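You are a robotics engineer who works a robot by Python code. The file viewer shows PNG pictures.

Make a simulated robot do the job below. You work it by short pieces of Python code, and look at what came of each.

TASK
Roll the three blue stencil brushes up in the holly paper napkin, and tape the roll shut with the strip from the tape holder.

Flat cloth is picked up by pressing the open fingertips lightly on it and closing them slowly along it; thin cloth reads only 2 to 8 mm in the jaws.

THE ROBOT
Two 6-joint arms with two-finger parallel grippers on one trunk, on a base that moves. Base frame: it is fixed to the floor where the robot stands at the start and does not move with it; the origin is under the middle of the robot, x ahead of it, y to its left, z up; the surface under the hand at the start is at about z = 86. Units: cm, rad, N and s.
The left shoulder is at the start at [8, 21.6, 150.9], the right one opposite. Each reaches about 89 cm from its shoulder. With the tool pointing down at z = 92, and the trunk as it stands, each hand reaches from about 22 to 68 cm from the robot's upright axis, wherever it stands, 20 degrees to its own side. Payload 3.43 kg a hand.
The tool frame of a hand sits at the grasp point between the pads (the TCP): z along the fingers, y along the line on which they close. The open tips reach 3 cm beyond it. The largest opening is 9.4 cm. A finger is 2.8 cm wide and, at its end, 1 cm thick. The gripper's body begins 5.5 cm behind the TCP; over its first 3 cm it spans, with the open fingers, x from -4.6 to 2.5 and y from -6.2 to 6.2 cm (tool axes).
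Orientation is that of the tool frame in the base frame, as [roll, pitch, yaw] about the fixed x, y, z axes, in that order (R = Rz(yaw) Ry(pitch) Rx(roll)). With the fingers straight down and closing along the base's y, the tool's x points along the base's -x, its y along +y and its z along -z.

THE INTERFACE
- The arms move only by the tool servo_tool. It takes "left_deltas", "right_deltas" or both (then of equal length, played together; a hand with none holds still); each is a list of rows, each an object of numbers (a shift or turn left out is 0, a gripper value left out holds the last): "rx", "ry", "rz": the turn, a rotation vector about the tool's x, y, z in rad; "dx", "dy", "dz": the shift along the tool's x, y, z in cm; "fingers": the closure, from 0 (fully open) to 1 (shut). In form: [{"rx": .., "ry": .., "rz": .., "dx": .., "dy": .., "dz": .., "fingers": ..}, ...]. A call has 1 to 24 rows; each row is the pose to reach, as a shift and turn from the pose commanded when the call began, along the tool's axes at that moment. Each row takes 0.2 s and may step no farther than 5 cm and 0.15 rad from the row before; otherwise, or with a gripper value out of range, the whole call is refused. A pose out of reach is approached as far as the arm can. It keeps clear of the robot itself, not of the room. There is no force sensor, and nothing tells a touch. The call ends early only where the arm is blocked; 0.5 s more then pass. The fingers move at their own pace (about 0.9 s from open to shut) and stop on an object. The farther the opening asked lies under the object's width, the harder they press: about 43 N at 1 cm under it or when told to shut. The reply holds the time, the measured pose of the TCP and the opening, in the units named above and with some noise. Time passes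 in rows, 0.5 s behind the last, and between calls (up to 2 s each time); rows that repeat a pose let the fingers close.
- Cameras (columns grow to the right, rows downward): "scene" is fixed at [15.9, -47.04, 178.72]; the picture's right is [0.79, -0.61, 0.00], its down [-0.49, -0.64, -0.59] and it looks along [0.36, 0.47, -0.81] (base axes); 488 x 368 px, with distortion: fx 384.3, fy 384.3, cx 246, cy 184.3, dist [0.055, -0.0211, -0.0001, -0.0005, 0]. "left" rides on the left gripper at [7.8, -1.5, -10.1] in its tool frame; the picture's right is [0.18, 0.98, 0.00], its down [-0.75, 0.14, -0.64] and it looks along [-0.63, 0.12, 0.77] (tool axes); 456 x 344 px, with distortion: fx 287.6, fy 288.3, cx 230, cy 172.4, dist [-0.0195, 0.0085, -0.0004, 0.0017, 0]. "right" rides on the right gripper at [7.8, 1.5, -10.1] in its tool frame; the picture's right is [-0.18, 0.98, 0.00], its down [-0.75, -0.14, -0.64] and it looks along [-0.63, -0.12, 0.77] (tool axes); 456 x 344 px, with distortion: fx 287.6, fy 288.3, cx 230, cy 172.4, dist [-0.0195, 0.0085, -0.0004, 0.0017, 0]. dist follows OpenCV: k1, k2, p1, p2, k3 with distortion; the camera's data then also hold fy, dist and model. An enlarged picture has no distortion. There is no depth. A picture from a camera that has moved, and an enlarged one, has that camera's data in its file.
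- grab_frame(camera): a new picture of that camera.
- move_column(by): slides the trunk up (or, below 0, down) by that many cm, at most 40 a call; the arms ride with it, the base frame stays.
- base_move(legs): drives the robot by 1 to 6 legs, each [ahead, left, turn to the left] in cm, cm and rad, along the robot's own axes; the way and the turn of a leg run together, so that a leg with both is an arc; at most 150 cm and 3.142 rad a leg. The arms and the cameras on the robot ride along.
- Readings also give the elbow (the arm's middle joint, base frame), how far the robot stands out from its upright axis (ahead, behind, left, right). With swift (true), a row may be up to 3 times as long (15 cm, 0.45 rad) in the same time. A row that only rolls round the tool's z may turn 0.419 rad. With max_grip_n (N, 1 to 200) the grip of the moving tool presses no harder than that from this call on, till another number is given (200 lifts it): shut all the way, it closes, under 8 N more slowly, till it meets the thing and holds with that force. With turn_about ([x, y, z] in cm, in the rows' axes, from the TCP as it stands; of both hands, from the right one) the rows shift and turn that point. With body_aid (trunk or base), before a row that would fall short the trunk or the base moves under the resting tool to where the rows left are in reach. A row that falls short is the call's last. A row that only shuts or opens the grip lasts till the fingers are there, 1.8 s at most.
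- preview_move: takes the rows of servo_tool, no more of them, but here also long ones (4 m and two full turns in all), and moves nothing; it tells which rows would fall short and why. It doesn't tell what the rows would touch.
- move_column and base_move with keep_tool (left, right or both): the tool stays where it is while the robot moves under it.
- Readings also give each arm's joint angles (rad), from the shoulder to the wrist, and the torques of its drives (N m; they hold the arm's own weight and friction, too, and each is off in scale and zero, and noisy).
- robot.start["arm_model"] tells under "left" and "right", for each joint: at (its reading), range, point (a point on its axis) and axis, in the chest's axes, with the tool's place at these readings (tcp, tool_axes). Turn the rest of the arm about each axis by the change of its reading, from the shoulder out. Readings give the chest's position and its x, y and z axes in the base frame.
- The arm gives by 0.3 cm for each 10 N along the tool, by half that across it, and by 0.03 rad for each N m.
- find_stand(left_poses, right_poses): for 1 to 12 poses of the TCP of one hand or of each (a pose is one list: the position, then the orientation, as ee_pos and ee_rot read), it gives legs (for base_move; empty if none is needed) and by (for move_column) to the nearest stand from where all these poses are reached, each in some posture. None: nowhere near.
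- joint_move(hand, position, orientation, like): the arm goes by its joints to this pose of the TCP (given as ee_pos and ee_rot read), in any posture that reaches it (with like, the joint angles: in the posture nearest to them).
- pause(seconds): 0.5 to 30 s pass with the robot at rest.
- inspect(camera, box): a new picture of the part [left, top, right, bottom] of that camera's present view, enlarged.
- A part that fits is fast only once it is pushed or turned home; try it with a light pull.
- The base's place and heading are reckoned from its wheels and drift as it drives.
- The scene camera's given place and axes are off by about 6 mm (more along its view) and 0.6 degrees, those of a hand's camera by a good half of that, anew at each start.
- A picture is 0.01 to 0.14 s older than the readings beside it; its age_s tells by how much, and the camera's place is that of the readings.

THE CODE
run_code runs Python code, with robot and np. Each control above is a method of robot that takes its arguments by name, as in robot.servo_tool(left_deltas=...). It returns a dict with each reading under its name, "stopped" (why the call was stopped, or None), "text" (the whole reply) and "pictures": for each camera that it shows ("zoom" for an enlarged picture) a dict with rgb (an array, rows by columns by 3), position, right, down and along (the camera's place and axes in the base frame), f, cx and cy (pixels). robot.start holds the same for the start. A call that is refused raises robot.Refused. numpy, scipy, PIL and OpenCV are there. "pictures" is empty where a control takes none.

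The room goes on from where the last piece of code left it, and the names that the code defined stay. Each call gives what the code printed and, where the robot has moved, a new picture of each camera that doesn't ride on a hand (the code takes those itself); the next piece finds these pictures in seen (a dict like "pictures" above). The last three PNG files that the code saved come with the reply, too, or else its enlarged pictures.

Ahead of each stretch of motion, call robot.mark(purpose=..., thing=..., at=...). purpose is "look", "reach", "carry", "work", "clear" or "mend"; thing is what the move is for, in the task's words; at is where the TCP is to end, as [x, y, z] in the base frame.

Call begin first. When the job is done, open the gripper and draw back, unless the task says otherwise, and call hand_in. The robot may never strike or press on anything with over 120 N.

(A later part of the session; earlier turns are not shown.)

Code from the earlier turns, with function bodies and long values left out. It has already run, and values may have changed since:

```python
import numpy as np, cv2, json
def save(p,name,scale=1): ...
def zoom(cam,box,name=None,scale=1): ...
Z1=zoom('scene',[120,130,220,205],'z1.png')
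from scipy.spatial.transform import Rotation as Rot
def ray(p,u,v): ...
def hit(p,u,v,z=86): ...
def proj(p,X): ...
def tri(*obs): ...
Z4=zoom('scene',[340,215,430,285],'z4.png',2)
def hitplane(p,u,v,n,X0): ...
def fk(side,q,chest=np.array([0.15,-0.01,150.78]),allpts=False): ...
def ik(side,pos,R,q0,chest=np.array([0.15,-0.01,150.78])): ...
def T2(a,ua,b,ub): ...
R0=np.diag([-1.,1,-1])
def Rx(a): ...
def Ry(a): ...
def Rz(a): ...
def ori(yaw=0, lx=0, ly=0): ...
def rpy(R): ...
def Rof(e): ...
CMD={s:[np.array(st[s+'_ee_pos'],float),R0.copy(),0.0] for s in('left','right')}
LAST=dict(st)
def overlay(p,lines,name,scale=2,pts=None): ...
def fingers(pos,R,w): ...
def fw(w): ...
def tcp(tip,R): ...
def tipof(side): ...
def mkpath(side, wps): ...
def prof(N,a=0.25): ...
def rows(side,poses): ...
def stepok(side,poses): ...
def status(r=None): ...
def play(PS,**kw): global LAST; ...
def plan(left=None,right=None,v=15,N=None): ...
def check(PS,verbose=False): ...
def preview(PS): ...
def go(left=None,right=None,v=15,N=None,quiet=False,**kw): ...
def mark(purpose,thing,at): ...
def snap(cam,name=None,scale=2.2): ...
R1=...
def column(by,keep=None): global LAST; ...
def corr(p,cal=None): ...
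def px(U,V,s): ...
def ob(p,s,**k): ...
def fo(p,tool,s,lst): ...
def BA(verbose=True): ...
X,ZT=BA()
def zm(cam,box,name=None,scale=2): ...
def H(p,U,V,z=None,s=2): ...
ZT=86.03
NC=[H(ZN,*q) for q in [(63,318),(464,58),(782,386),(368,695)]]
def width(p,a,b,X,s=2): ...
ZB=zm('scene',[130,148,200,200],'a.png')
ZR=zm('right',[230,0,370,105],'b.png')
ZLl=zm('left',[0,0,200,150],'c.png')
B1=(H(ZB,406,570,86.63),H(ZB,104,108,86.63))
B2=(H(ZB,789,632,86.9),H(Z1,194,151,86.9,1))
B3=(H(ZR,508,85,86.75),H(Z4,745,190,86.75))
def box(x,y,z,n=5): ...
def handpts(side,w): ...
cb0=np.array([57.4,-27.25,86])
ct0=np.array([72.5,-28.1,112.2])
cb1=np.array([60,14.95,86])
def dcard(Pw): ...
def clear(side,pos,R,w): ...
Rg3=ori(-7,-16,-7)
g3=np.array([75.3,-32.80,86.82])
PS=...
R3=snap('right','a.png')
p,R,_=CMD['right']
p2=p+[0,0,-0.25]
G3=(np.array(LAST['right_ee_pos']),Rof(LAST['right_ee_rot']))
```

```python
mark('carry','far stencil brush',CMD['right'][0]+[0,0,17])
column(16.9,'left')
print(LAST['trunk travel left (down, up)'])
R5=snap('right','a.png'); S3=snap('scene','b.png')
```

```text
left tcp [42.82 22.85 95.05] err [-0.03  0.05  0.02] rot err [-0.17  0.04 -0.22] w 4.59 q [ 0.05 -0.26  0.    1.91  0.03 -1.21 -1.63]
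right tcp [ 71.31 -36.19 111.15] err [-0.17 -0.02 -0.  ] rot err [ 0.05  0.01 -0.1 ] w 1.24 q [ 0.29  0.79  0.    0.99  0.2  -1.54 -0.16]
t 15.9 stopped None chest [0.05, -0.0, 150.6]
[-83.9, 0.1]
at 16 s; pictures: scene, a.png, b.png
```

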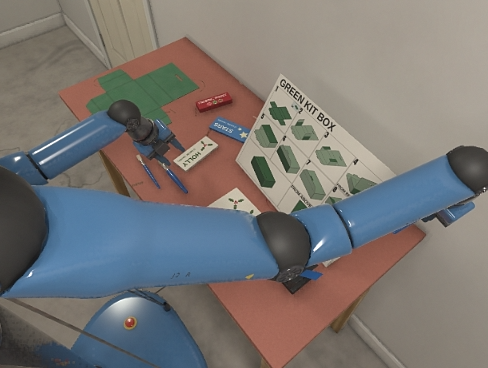

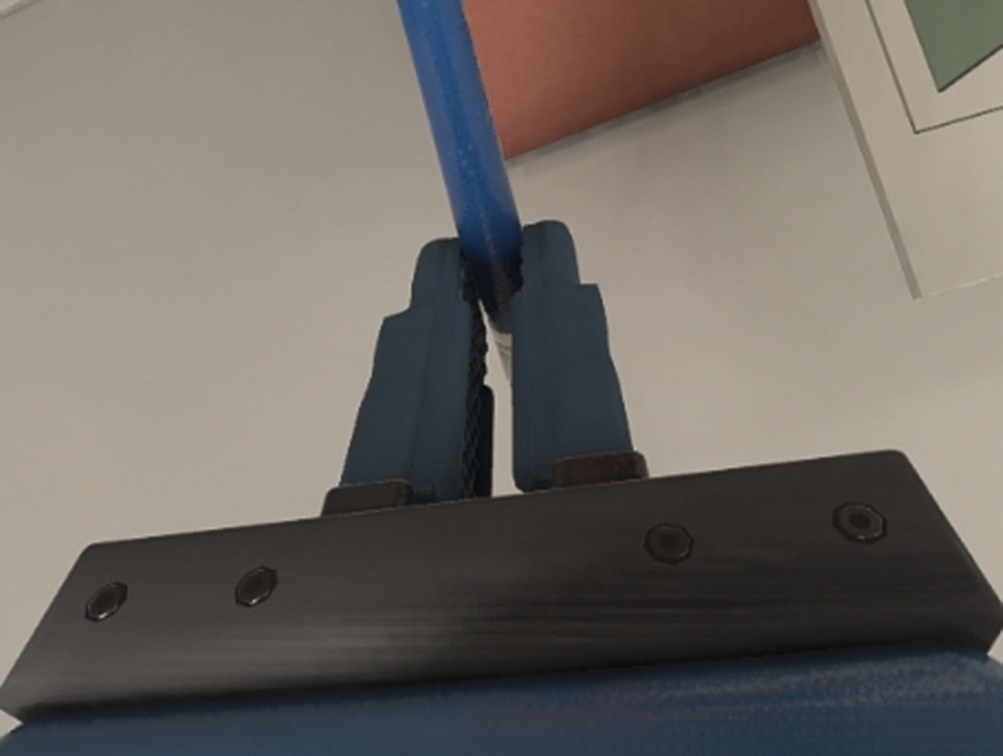

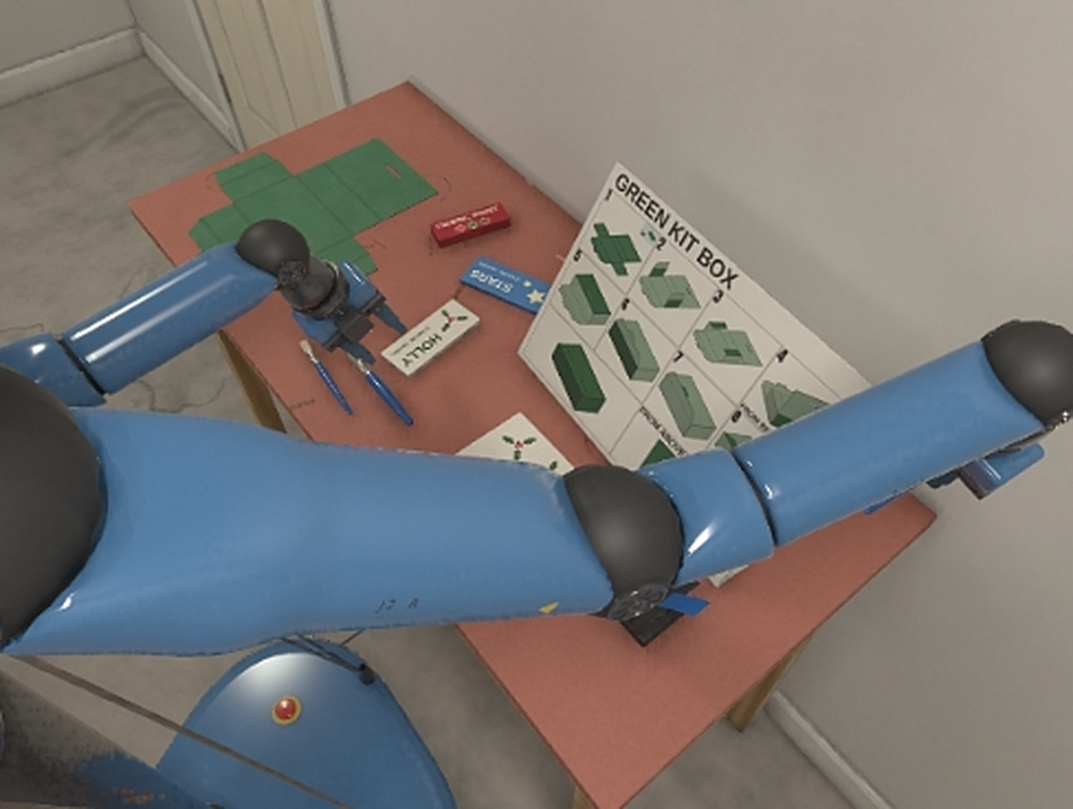

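```python
NO=np.mean(NC,0); ang=np.radians(1.32); EU=np.array([np.cos(ang),np.sin(ang),0]); EV=np.array([-np.sin(ang),np.cos(ang),0]); EZ=np.array([0,0,1.])
def N(u,v,h=0): return np.array([NO[0],NO[1],ZT])+(u-10)*EU+v*EV+h*EZ
def toN(X): d=np.array(X)-np.array([NO[0],NO[1],ZT]); return np.stack([d@EU+10,d@EV,d[...,2]],-1)
gp,gR=G3
d3=np.cross(gR[:,1],EZ); d3*=np.sign(d3[0])/np.linalg.norm(d3)
c3=(B3[0]+B3[1])/2; c3[2]=86.78; c3t=gR.T@(c3-gp); print(c3t); c3t[1]=0; d3t=gR.T@d3
print('brush in tool',c3t,d3t,np.degrees(np.arctan2(d3[1],d3[0])))
pos,R=R5['tool']
overlay(corr(R5),[np.array([pos+R@(c3t+s*d3t) for s in(-7.5,0,7.5)])],'a.png',2.2)
# placing pose: brush along EV, tool y along the rolling direction
def holdpose(ct,dt,centre,ysign,roll=0):
    yt=np.array([0,1.,0]); A=np.stack([dt,yt,np.cross(dt,yt)],1); yw=ysign*EU
    B=np.stack([EV,yw,np.cross(EV,yw)],1); R=Rot.from_rotvec(EV*np.radians(roll)).as_matrix()@B@A.T
    return centre-R@ct,R
U3=7.3
pp,Rp=holdpose(c3t,d3t,N(U3,0,0.75+0.12),-1)
print(pp,Rp, 'lowest',clear('right',pp,Rp,1.5))
d1=(B1[1]-B1[0])/np.linalg.norm(B1[1]-B1[0]); g1=B1[0]+8.1*d1; g1[2]=ZT+0.2
Rg1=ori(np.degrees(np.arctan2(d1[1],d1[0]))-180)
PS=plan(right=[((57,-33,108),ori(25,-16,-10),None),((44,-18,102),ori(72,-8,-15),None),(pp+[0,-1.5,5],Rp,None),(pp+[0,0,1.2],Rp,None)],
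        left=[(tcp(g1+[0.5,-0.3,4],Rg1),Rg1,fw(3.0)),(tcp(g1+[0,0,1.5],Rg1),Rg1,None),(tcp(g1,Rg1),Rg1,None)],v=20)
check(PS)
for p,R,f in PS['right']:
    br=np.array([p+R@(c3t+s*d3t) for s in np.linspace(-7.5,7.5,6)])
    print(p,clear('right',p,R,1.5)[0],round(dcard(br).min(),1),br[0])
```

```text
[1.04 0.11 2.53]
brush in tool [1.04 0.   2.53] [-0.96 -0.    0.26] -4.849074650481163
[41.73 -3.43 89.62] [[ 0.02 -1.   -0.01]
 [-0.96 -0.02  0.26]
 [-0.26  0.   -0.96]] lowest (np.float64(14.09), array([ 2.5, -5.3, -5.5]), np.float64(0.32))
left rows 19 ik err 0.0 max|q6| 1.68 max jump 0.07 end q [ 0.21 -0.17  0.    1.71 -0.   -1.54 -1.85]
right rows 19 ik err 0.0 max|q6| 1.83 max jump 0.14 end q [-0.36  0.02  0.    1.55  0.25 -1.48 -1.25]
[ 70.6  -36.14 111.01] 5.69 7.8 [ 62.81 -35.31 108.28]
[ 68.93 -36.04 110.72] 5.68 7.7 [ 61.13 -35.67 107.91]
[ 66.52 -35.74 110.28] 5.75 7.2 [ 58.76 -36.06 107.36]
[ 63.48 -35.13 109.66] 6.22 5.6 [ 55.86 -36.36 106.62]
[ 60.22 -34.2  108.9 ] 7.57 4.3 [ 52.87 -36.45 105.77]
[ 57.31 -33.13 108.1 ] 9.21 4.8 [ 50.37 -36.37 104.92]
[ 54.66 -31.76 107.27] 10.22 6.6 [ 48.24 -35.94 104.07]
[ 52.05 -29.79 106.43] 11.32 9.1 [ 46.31 -34.86 103.25]
[ 49.59 -27.36 105.55] 12.9 11.5 [ 44.65 -33.23 102.4 ]
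[ 47.4  -24.62 104.6 ] 14.56 13.7 [ 43.32 -31.15 101.51]
[ 45.58 -21.7  103.54] 15.88 15.6 [ 42.38 -28.74 100.53]
[ 44.25 -18.76 102.34] 16.73 17.0 [ 41.88 -26.15  99.41]
[ 43.36 -15.58 100.96] 17.09 17.8 [ 41.76 -23.2   98.11]
[ 42.57 -11.73  99.31] 17.12 18.6 [ 41.78 -19.51  96.54]
[41.99 -8.01 97.33] 16.83 18.4 [ 41.86 -15.84  94.6 ]
[41.75 -5.5  95.32] 16.33 17.6 [ 41.91 -13.33  92.6 ]
[41.73 -4.28 93.42] 15.82 17.1 [ 41.91 -12.12  90.7 ]
[41.73 -3.68 91.73] 15.13 16.7 [ 41.91 -11.52  89.01]
[41.73 -3.43 90.82] 14.69 16.6 [ 41.91 -11.26  88.1 ]
at 16 s; pictures: a.png
```

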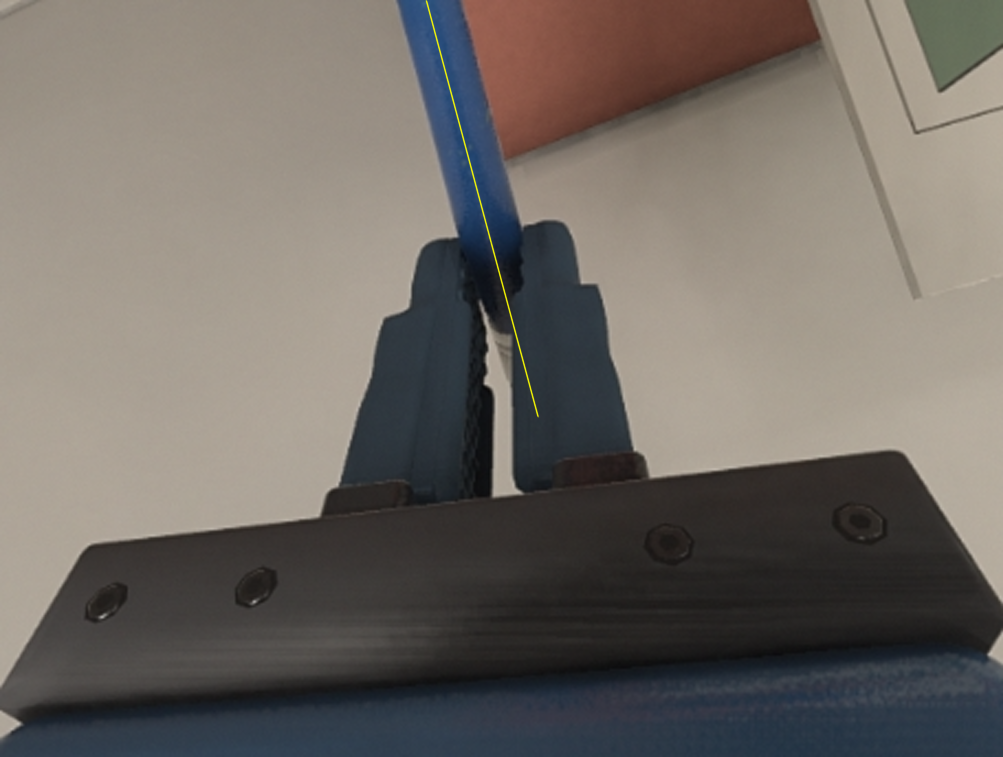

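```python
PS=plan(right=[((57,-33,108),ori(25,-16,-10),None),((44,-18,102),ori(72,-8,-15),None),(pp+[0,-1.5,5],Rp,None),(pp+[0,0,1.5],Rp,None),(pp+[0,0,0.3],Rp,None)],
        left=[(tcp(g1+[0.5,-0.3,4],Rg1),Rg1,fw(3.0)),(tcp(g1+[0,0,1.5],Rg1),Rg1,None),(tcp(g1,Rg1),Rg1,None)],N=22)
mark('carry','far stencil brush',pp)
status(play(PS))
R6=snap('right','a.png');L3=snap('left','b.png');ZS=zm('scene',[170,180,290,270],'c.png')
```

```text
left tcp [36.46 27.66 89.11] err [-0.08  0.07 -0.12] rot err [ 0.02  0.26 -0.03] w 2.98 q [ 0.21 -0.17  0.    1.71  0.   -1.54 -1.85]
right tcp [41.71 -3.36 90.01] err [-0.02  0.07  0.09] rot err [ 0.17  0.04 -0.12] w 1.24 q [-0.36  0.02  0.    1.51  0.25 -1.45 -1.25]
t 20.7 stopped None chest [0.04, 0.01, 150.6]
at 21 s; pictures: scene, a.png, b.png, c.png
```

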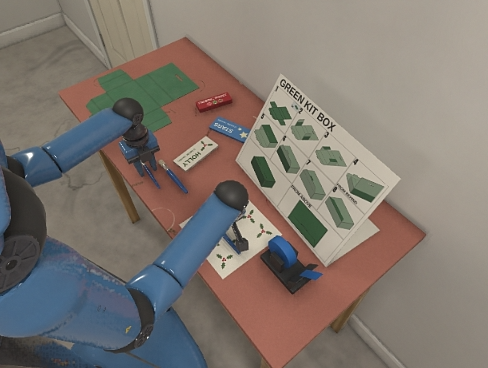

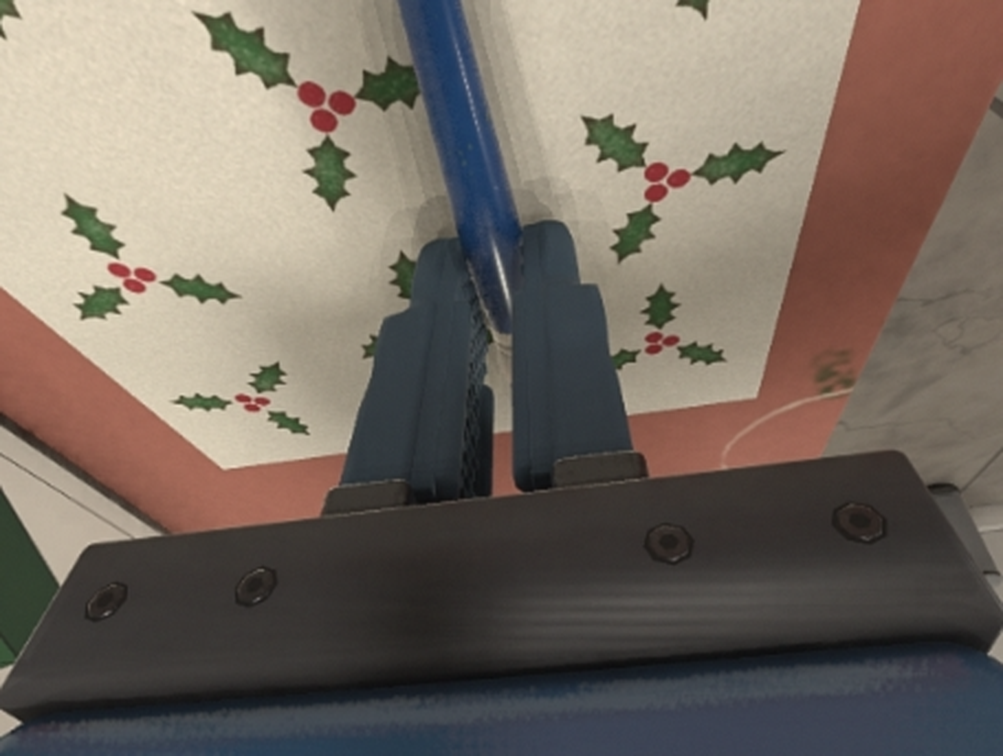

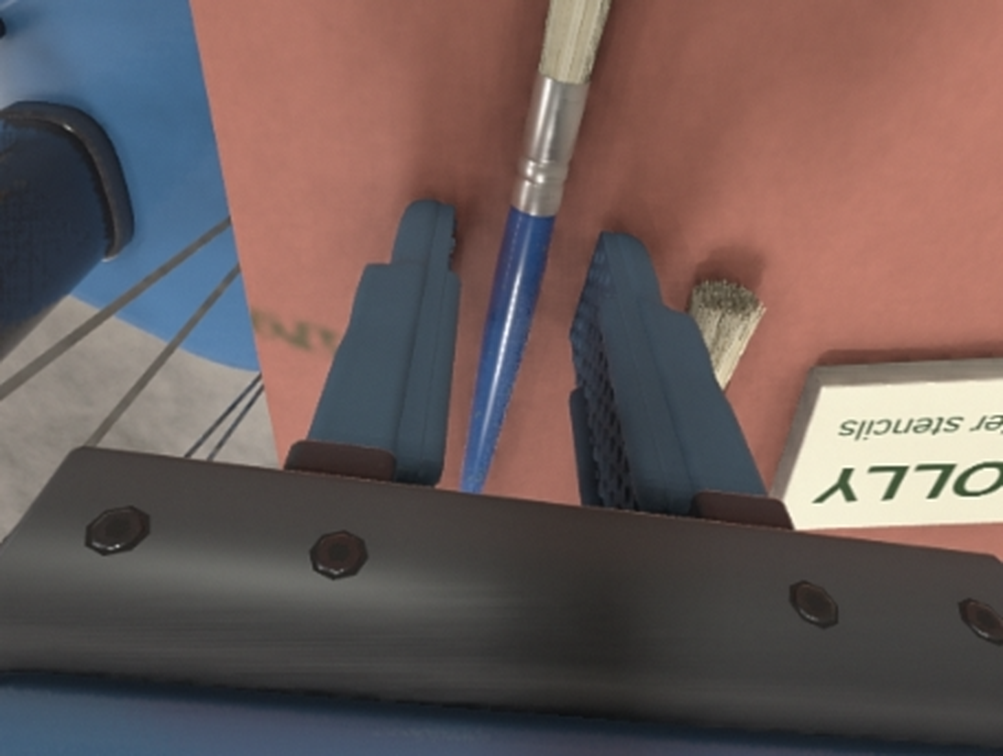

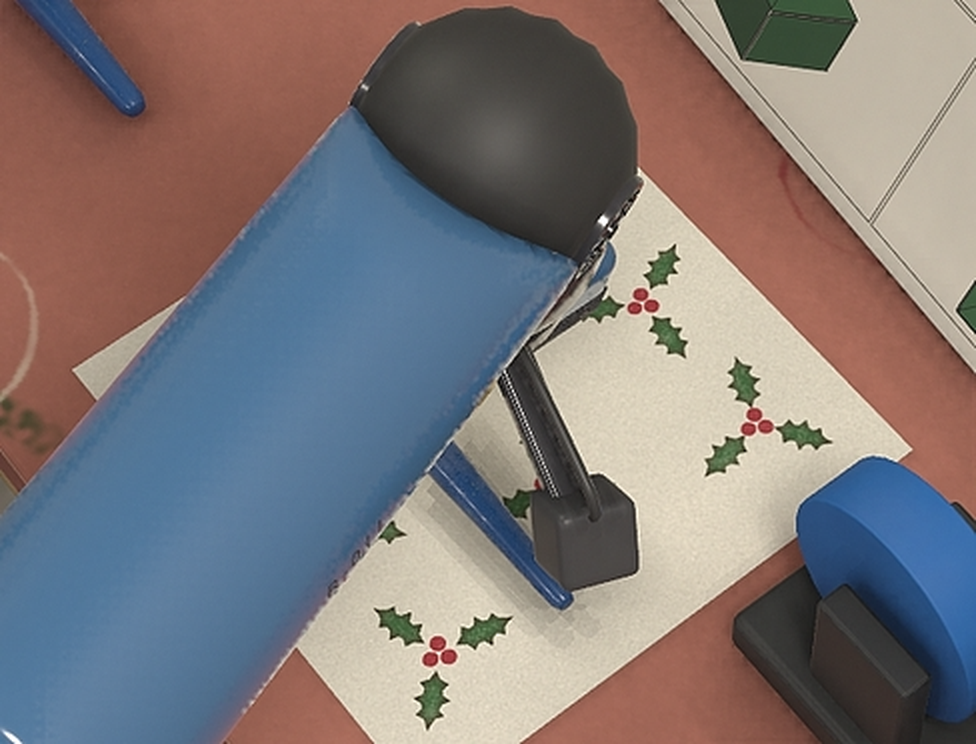

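```python
print([H(R6,*q,None,2.2) for q in[(326,105),(665,181),(132,276),(252,403),(659,342),(757,398),(224,468)]])
print('tip',toN(H(ZS,563,600,87.2)))
p,R,_=CMD['right'];pl,Rl,_=CMD['left']
p2=p+[0,0,-0.48]
mark('carry','far stencil brush',p2)
play({'right':[(p+[0,0,-0.3],R,1),(p2,R,1),(p2,R,1),(p2,R,fw(1.5)),(p2,R,fw(2.0)),(p2,R,fw(2.5)),(p2,R,fw(2.6))],
      'left':[(pl+[0,0,0.05],Rl,f) for f in(fw(2),fw(1),1,1,1,1,1)]},max_grip_n=20)
status(); G1=(np.array(LAST['left_ee_pos']),Rof(LAST['left_ee_rot']))
R7=snap('right','a.png');L4=snap('left','b.png')
```

```text
[array([44.35, -6.97, 86.03]), array([37.73, -3.82, 86.03]), array([50.8 , -3.58, 86.03]), array([50.71,  2.41, 86.03]), array([37.64,  2.11, 86.03]), array([34.15,  6.08, 86.03]), array([53.88,  6.33, 86.03])]
tip [ 7.26 -7.47  1.17]
left tcp [36.43 27.61 89.15] err [-0.11  0.02 -0.13] rot err [ 0.02  0.26 -0.03] w 0.96 q [ 0.21 -0.17  0.    1.71  0.   -1.54 -1.85]
right tcp [41.74 -3.38 89.47] err [0.01 0.05 0.03] rot err [ 0.17  0.15 -0.09] w 2.53 q [-0.36  0.03  0.    1.49  0.26 -1.43 -1.25]
t 23.3 stopped None chest [0.04, 0.02, 150.6]
at 23 s; pictures: scene, a.png, b.png
```

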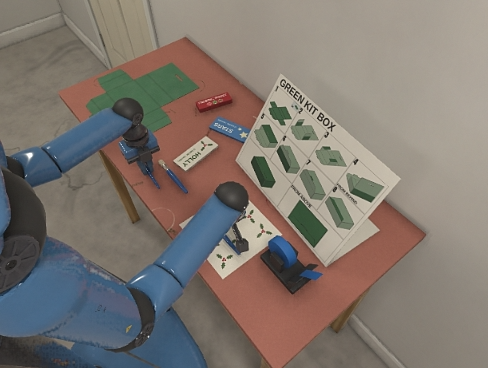

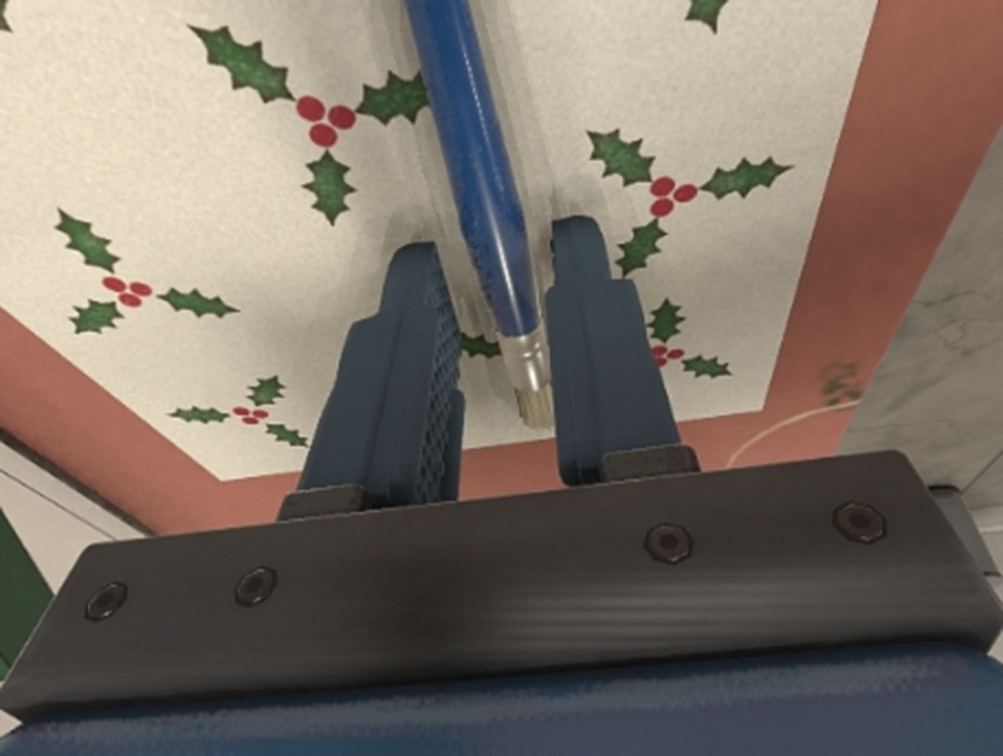

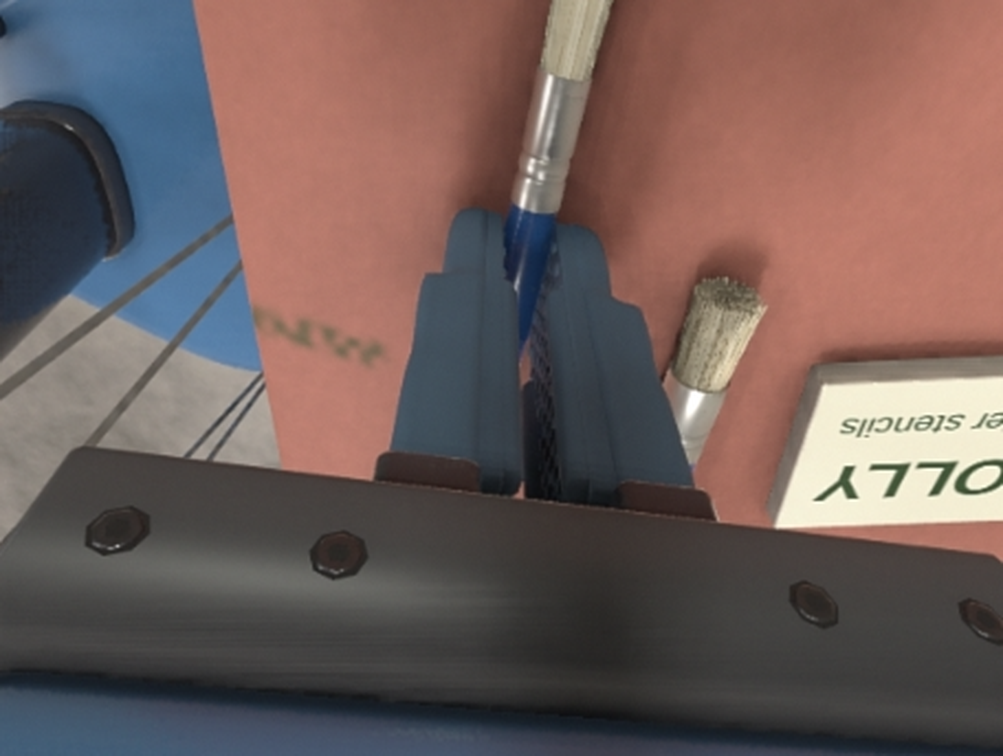

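```python
print('b3 now',toN(H(R7,450,10,86.85,2.2)),toN(H(R7,520,340,86.85,2.2)),toN(H(R7,535,415,86.85,2.2)))
CMD['left'][0]=CMD['left'][0]+np.array([-0.06,0.02,-0.1])
gp,gR=G1
c1=(B1[0]+B1[1])/2; c1t=gR.T@(c1-gp); print(c1t); c1t[1]=0; d1t=np.array([1.,0,0])
U1=9.85
pp,Rp=holdpose(c1t,d1t,N(U1,0,0.6+0.1),1); print(pp,Rp)
pl,Rl,_=CMD['left'];p,R,_=CMD['right']
RS=(np.array([37.5,-20,97.]),ori(91.3,0,-10))
PS=plan(left=[(pl+[0.1,-0.3,2.2],Rl,None),((40,14,95),Rp,None),(pp+[-0.2,1.0,3.6],Rp,None),(pp+[0,0,1.5],Rp,None),(pp+[0,0,0.5],Rp,None)],
        right=[(p+[0,-0.3,3],R,None),(p+[-3,-9,6.5],RS[1],None),(RS[0],RS[1],fw(3.2))],v=18)
check(PS)
print([round(np.linalg.norm((a[0]-20.5*a[1][:,2])-(b[0]-20.5*b[1][:,2])),1) for a,b in zip(PS['left'],PS['right'])])
mark('carry','thin stencil brush',pp)
status(play(PS))
R8=snap('right','a.png');L5=snap('left','b.png')
```

```text
b3 now [ 6.89 -5.02  0.82] [7.18 3.34 0.82] [7.34 7.13 0.82]
[-0.64  0.13  2.52]
[44.27 -3.07 89.25] [[-0.02  1.    0.  ]
 [ 1.    0.02  0.  ]
 [ 0.    0.   -1.  ]]
left rows 13 ik err 0.0 max|q6| 1.73 max jump 0.16 end q [-0.6   0.25  0.    1.25  0.   -1.49 -0.95]
right rows 13 ik err 0.0 max|q6| 1.79 max jump 0.06 end q [ 0.07 -0.16  0.    1.94  0.18 -1.79 -1.62]
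[np.float64(36.8), np.float64(36.4), np.float64(34.8), np.float64(31.9), np.float64(28.9), np.float64(26.7), np.float64(24.9), np.float64(23.2), np.float64(21.7), np.float64(20.9), np.float64(21.0), np.float64(21.9), np.float64(22.7)]
left tcp [44.13 -3.09 89.64] err [-0.14 -0.02 -0.11] rot err [ 0.18 -0.14  0.07] w 0.96 q [-0.6   0.24  0.    1.25 -0.   -1.49 -0.95]
right tcp [ 37.48 -19.86  97.09] err [-0.02  0.14  0.09] rot err [ 0.14 -0.03 -0.19] w 3.43 q [ 0.07 -0.16  0.    1.94  0.18 -1.79 -1.62]
t 26.8 stopped None chest [0.05, 0.01, 150.6]
at 27 s; pictures: scene, a.png, b.png
```

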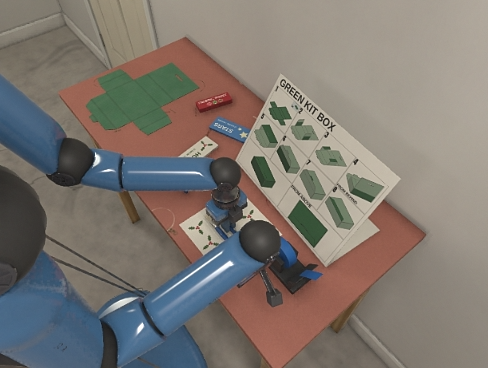

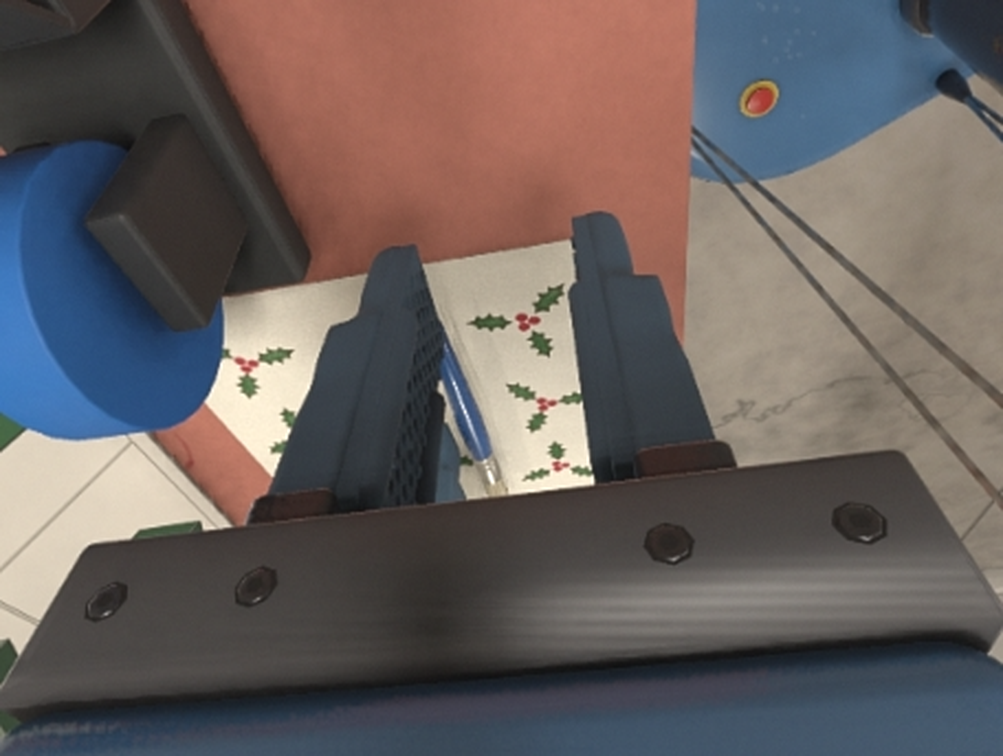

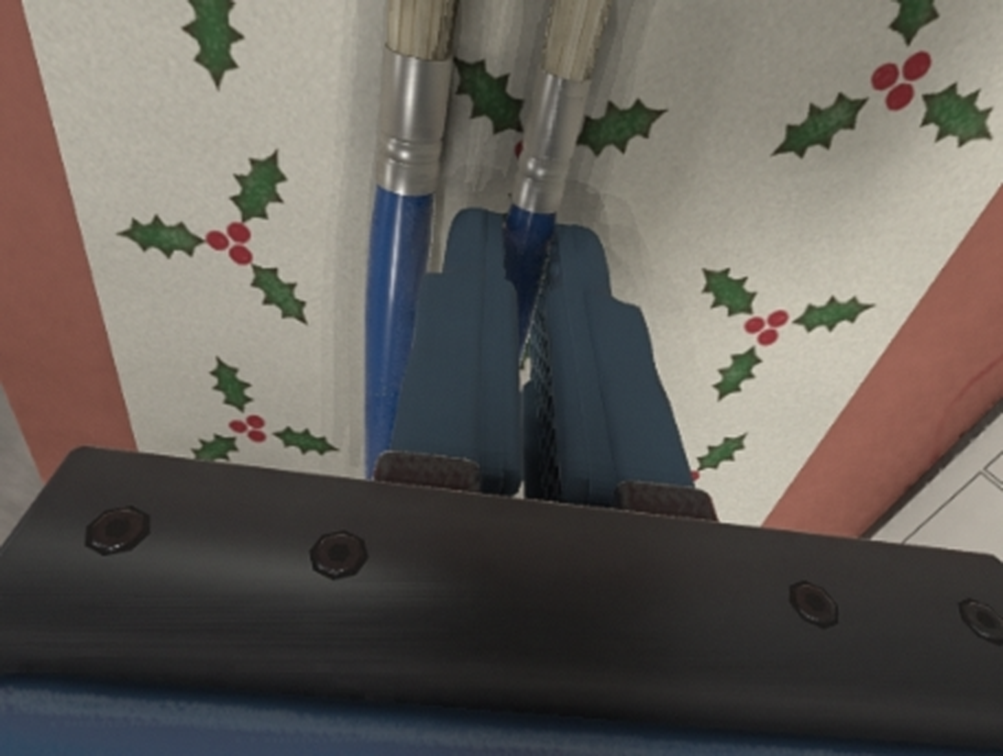

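```python
pl,Rl,_=CMD['left']; p2=pl+[0.03,0,-0.42]
play({'left':[(pl+[0,0,-0.3],Rl,1),(p2,Rl,1),(p2,Rl,fw(1.2)),(p2,Rl,fw(1.65)),(p2,Rl,fw(1.65))]})
status(); L6=snap('left','a.png')
g2=np.array([41.33,21.2,ZT+0.5]); Rg2=ori(-90)
mark('reach','thick stencil brush',tcp(g2,Rg2))
go(left=[(p2+[0,0,1.2],Rl,None),(p2+[0,0.8,3],Rl,None),((42.6,9,94),Rg2,fw(3.0)),(tcp(g2+[0,-0.6,3.4],Rg2),Rg2,None),(tcp(g2+[0.05,0,1.5],Rg2),Rg2,None),(tcp(g2+[0.05,0,0],Rg2),Rg2,None)],v=16)
L7=snap('left','b.png');R9=snap('right','c.png')
```

```text
left tcp [44.36 -3.16 89.21] err [ 0.06 -0.09 -0.12] rot err [ 0.29 -0.14  0.07] w 1.67 q [-0.6   0.25  0.    1.22 -0.   -1.48 -0.95]
right tcp [ 37.48 -19.86  97.09] err [-0.02  0.14  0.09] rot err [ 0.14 -0.03 -0.19] w 3.12 q [ 0.07 -0.16  0.    1.94  0.18 -1.79 -1.62]
t 28.1 stopped None chest [0.05, -0.0, 150.6]
left tcp [41.5  21.2  89.64] err [0.12 0.   0.11] rot err [0.23 0.09 0.3 ] w 2.97 q [-0.01 -0.05  0.    1.61 -0.   -1.55 -1.55]
right tcp [ 37.48 -19.84  97.07] err [-0.02  0.16  0.07] rot err [ 0.14 -0.03 -0.19] w 3.12 q [ 0.07 -0.16  0.    1.94  0.18 -1.79 -1.62]
t 30.9 stopped None chest [0.06, 0.01, 150.6]
at 31 s; pictures: scene, a.png, b.png, c.png
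```

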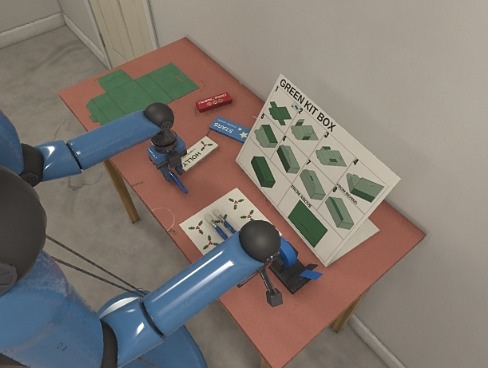

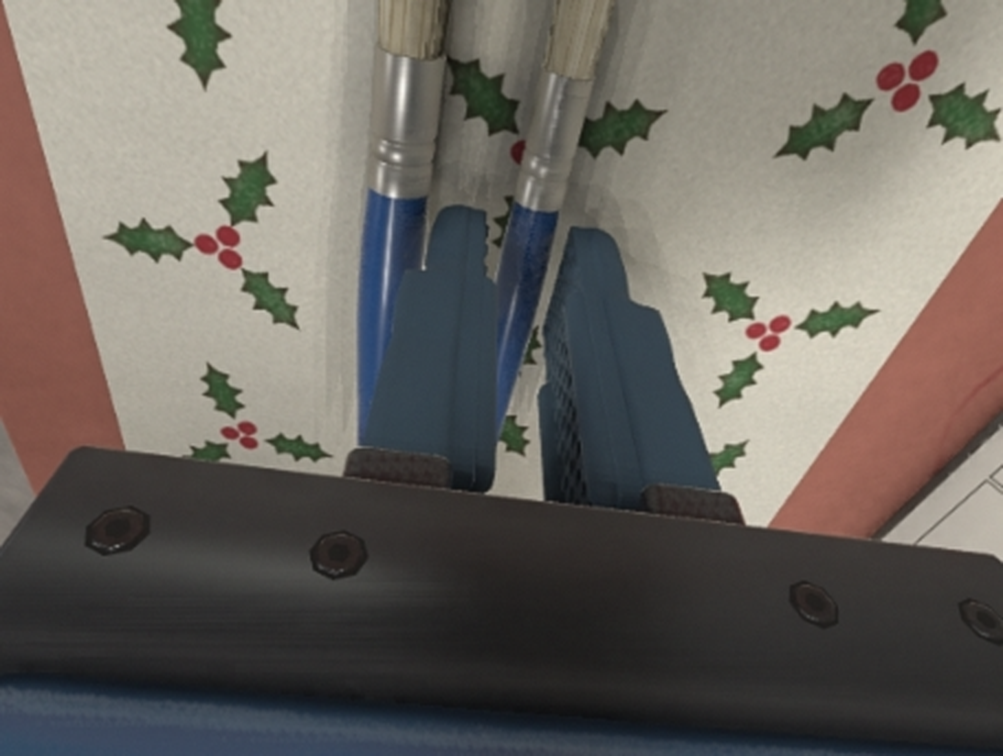

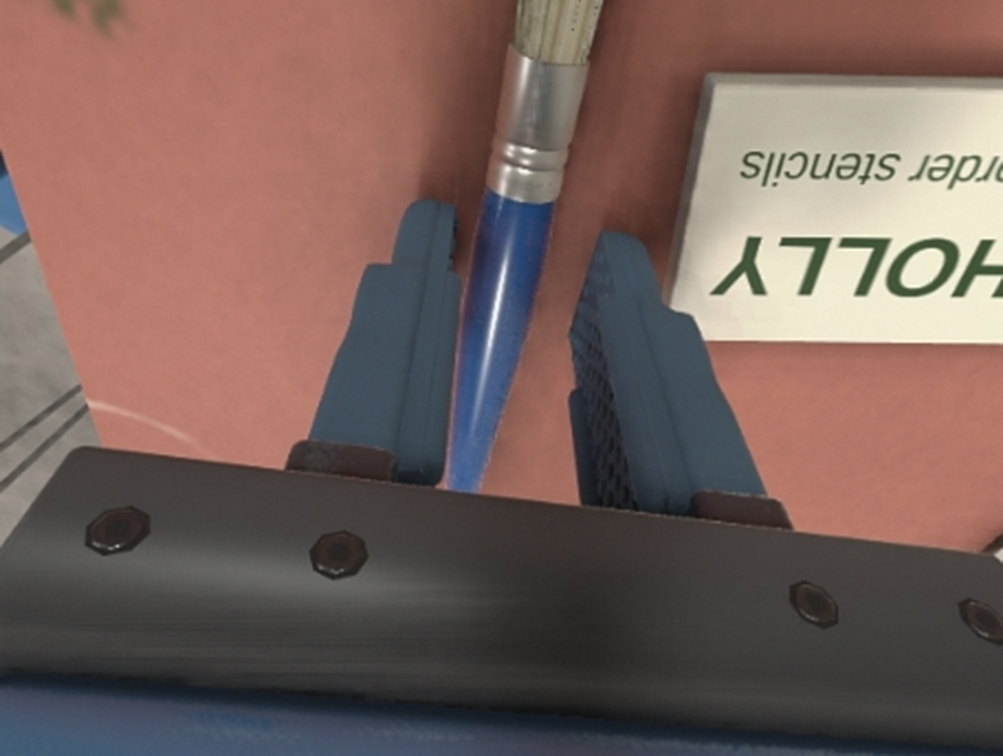

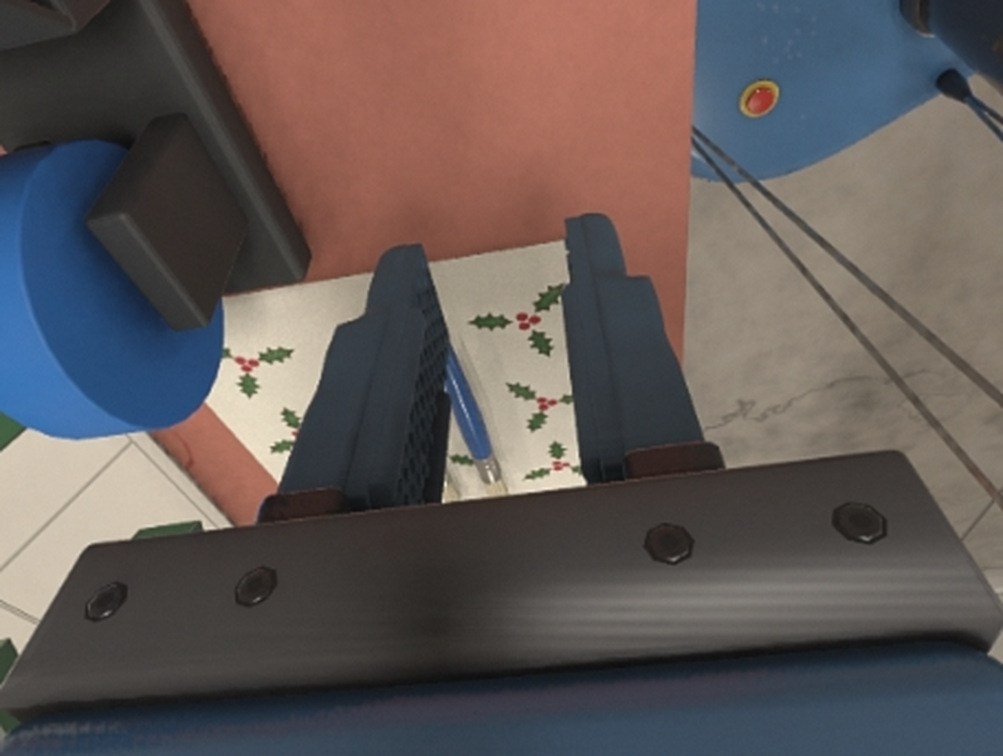

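```python
ZS=zm('scene',[190,195,250,240],'c.png')
pl,Rl,_=CMD['left']; p2=pl+[-0.15,0,-0.14]
play({'left':[(p2,Rl,f) for f in(fw(2.4),fw(1.4),1,1,1,1)]},max_grip_n=20)
status(); gp,gR=np.array(LAST['left_ee_pos']),Rof(LAST['left_ee_rot'])
c2=(B2[0]+B2[1])/2; c2t=gR.T@(c2-gp); print(c2t); c2t[1]=0
pp,Rp=holdpose(c2t,np.array([1.,0,0]),N(8.62,0,1.5+(3-c2t[2])),1,roll=7); print(pp,Rp)
if 1.2<LAST['left_gripper_width']<1.9:
    mark('carry','thick stencil brush',pp)
    go(left=[(p2+[0,-0.3,2.2],Rl,None),((42,10,94.5),Rp,None),(pp+[0,0.8,2.6],Rp,None),(pp+[0,0,0.7],Rp,None)],v=16)
    L8=snap('left','a.png')
```

```text
left tcp [41.31 21.29 89.35] err [ 0.08  0.09 -0.04] rot err [0.23 0.09 0.3 ] w 1.5 q [-0.01 -0.06  0.    1.61 -0.   -1.55 -1.56]
right tcp [ 37.48 -19.84  97.07] err [-0.02  0.16  0.07] rot err [ 0.14 -0.03 -0.19] w 3.12 q [ 0.07 -0.16  0.    1.94  0.18 -1.79 -1.62]
t 33.0 stopped None chest [0.04, 0.01, 150.6]
[-0.59  0.05  2.45]
[43.34 -3.13 90.51] [[-0.02  0.99 -0.12]
 [ 1.    0.02 -0.  ]
 [ 0.   -0.12 -0.99]]
left tcp [43.29 -3.04 91.18] err [-0.05  0.09 -0.03] rot err [-0.05 -0.26  0.07] w 1.5 q [-0.58  0.28  0.    1.24  0.07 -1.62 -0.97]
right tcp [ 37.5  -19.84  97.04] err [0.   0.16 0.04] rot err [ 0.14 -0.03 -0.19] w 3.12 q [ 0.07 -0.16  0.    1.94  0.18 -1.79 -1.62]
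t 35.7 stopped None chest [0.06, -0.0, 150.6]
at 36 s; pictures: scene, c.png, a.png
```

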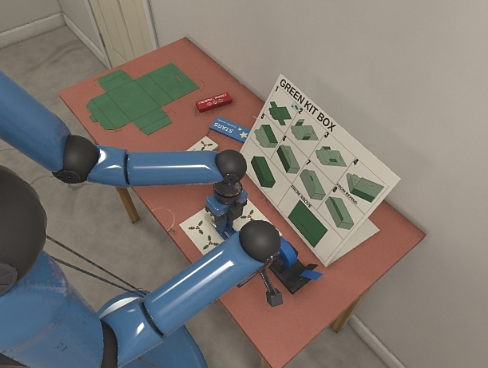

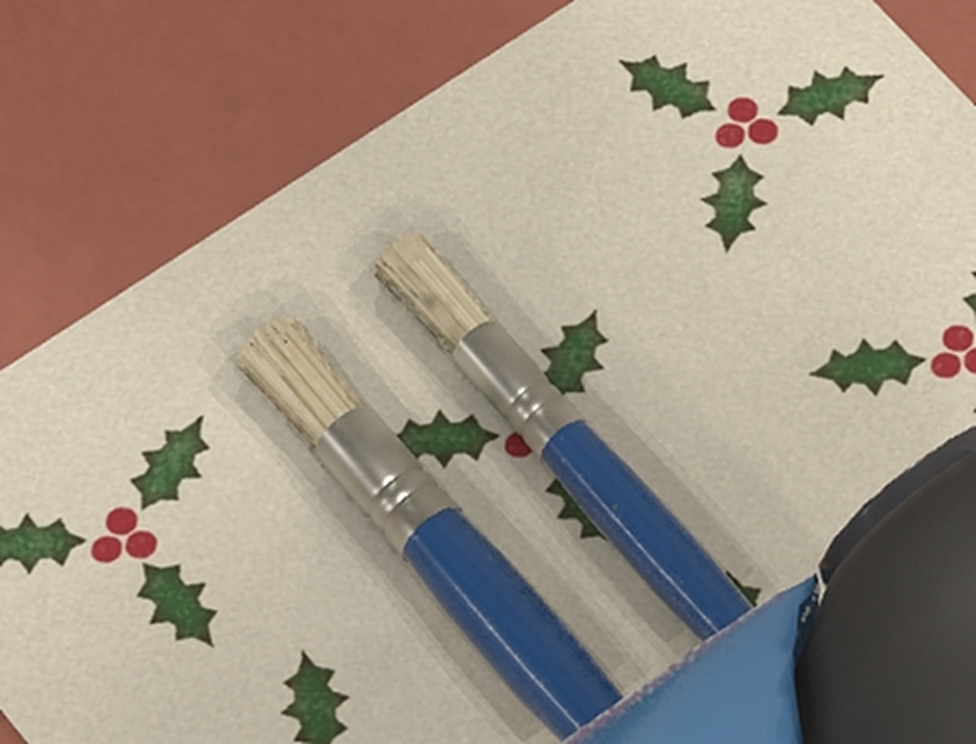

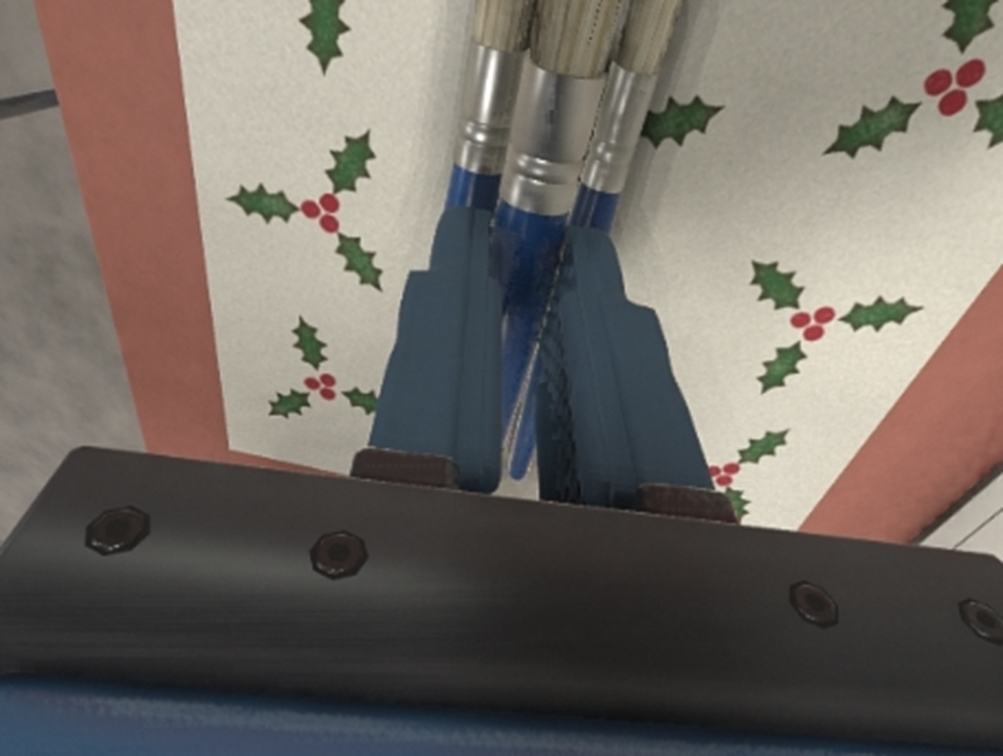

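```python
print(toN(H(ZS,432,536,86.83)),toN(H(ZS,563,440,86.66)))
play({'left':[(pp+[0,0,0.3],Rp,1),(pp+[0,0,0.02],Rp,1),(pp,Rp,fw(1.3)),(pp,Rp,fw(1.7)),(pp,Rp,fw(2.1)),(pp,Rp,fw(2.2))]})
status(); L9=snap('left','a.png')
```

```text
[7.22 2.39 0.8 ] [10.07  2.58  0.63]
left tcp [43.34 -3.08 90.52] err [-0.    0.05  0.01] rot err [0.11 0.14 0.12] w 2.5 q [-0.58  0.29  0.    1.21  0.07 -1.6  -0.97]
right tcp [ 37.48 -19.84  97.05] err [-0.02  0.16  0.05] rot err [ 0.14 -0.03 -0.19] w 3.12 q [ 0.07 -0.16  0.    1.94  0.18 -1.79 -1.62]
t 38.0 stopped None chest [0.04, -0.0, 150.6]
at 38 s; pictures: scene, a.png
```

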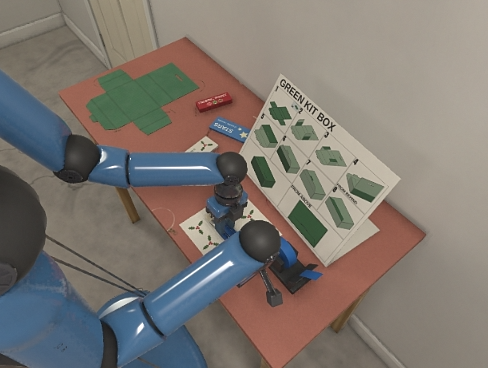

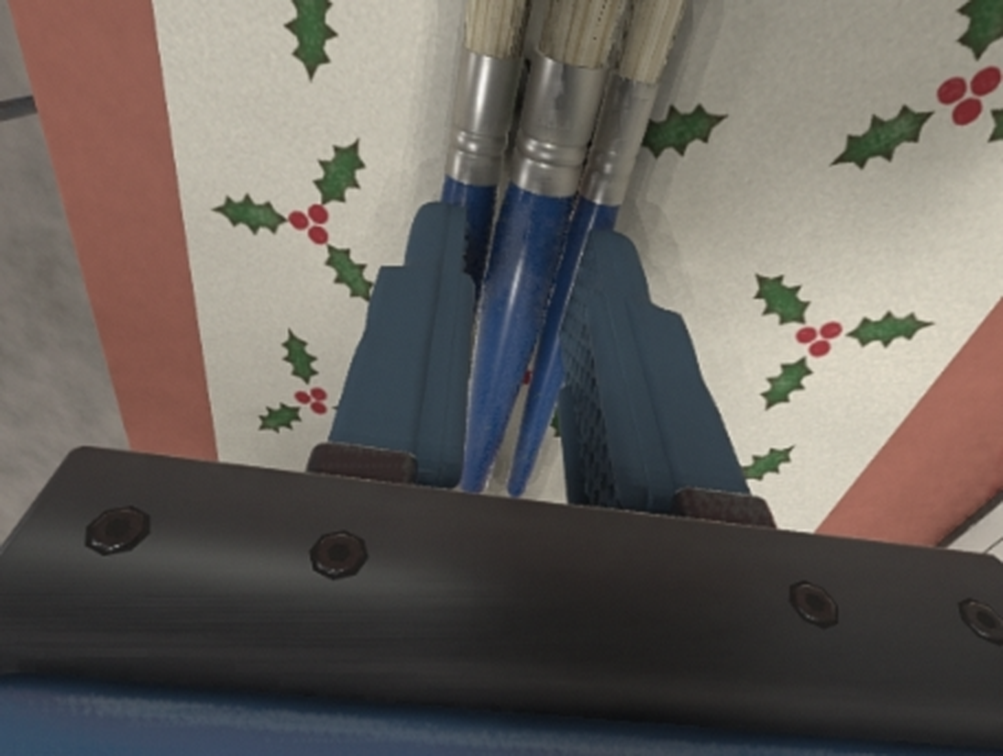

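```python
SG={'left':1,'right':-1}
def hand(side,lu=0,out=0):
    # closing along the rolling direction; lu: wrist leans forward (deg), out: wrist leans outward
    s=SG[side]
    return Rz(1.32)@Ry(lu)@Rx(-s*out)@Rz(-90*s)@R0
def W(side,u,v,h,lu=0,out=0,w=None):
    R=hand(side,lu,out); return (tcp(N(u,SG[side]*v,h),R),R,None if w is None else (fw(w) if w>0 else 1.0))
def tipN(side,r=None):
    r=r or LAST; return toN(np.array(r[side+'_ee_pos'])+3*Rof(r[side+'_ee_rot'])[:,2])
def tips():
    for s in SG: print(s,'tip(u,v,h)',tipN(s),'cmd',toN(tipof(s)),'w',LAST[s+'_gripper_width'],'tq',np.array(LAST[s+'_joint torques']))
CMD['right'][0]=CMD['right'][0]+np.array([0,0.08,0.04])
pl,Rl,_=CMD['left']
V=6.4
PS=plan(left=[(pl+[0,0.1,1.5],Rl,None),W('left',4.5,4.5,3.4,0,0,2.9),W('left',2.05,V,1.6),W('left',2.05,V,0.5)],
        right=[W('right',2.3,V+3,4,0,3,2.9),W('right',2.05,V,1.6),W('right',2.05,V,0.5)],v=12)
check(PS)
r=robot.preview_move(**{s+'_deltas':rows(s,v[:24]) for s,v in PS.items()}); print(r['text'])
if 'every row is in reach' in r['text']:
    mark('reach','holly paper napkin',PS['left'][-1][0])
    status(play(PS)); tips()
    La=snap('left','a.png');Ra=snap('right','b.png')
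```

```text
left rows 7 ik err 0.0 max|q6| 1.65 max jump 0.14 end q [-0.59 -0.03  0.    1.59  0.   -1.55 -0.96]
right rows 7 ik err 0.0 max|q6| 1.77 max jump 0.1 end q [-0.38 -0.13  0.    1.68  0.   -1.56 -1.22]
every row is in reach
left tcp [36.12  2.56 89.55] err [-0.22  0.05  0.02] rot err [0.05 0.15 0.07] w 2.82 q [-0.59 -0.04  0.    1.59  0.   -1.55 -0.95]
right tcp [ 36.49 -10.31  89.59] err [-0.15 -0.02  0.06] rot err [ 0.17  0.09 -0.24] w 2.96 q [-0.37 -0.13  0.    1.68  0.   -1.55 -1.22]
t 39.8 stopped None chest [0.04, -0.03, 150.6]
left tip(u,v,h) [1.82 6.46 0.52] cmd [2.05 6.4  0.5 ] w 2.82 tq [ 0.36  6.99 -1.05  7.05  0.16 -0.12 -0.02]
right tip(u,v,h) [ 1.9  -6.41  0.56] cmd [ 2.05 -6.4   0.5 ] w 2.96 tq [ 0.83  5.83  0.02  6.75  0.05  0.04 -0.29]
at 40 s; pictures: scene, a.png, b.png
```

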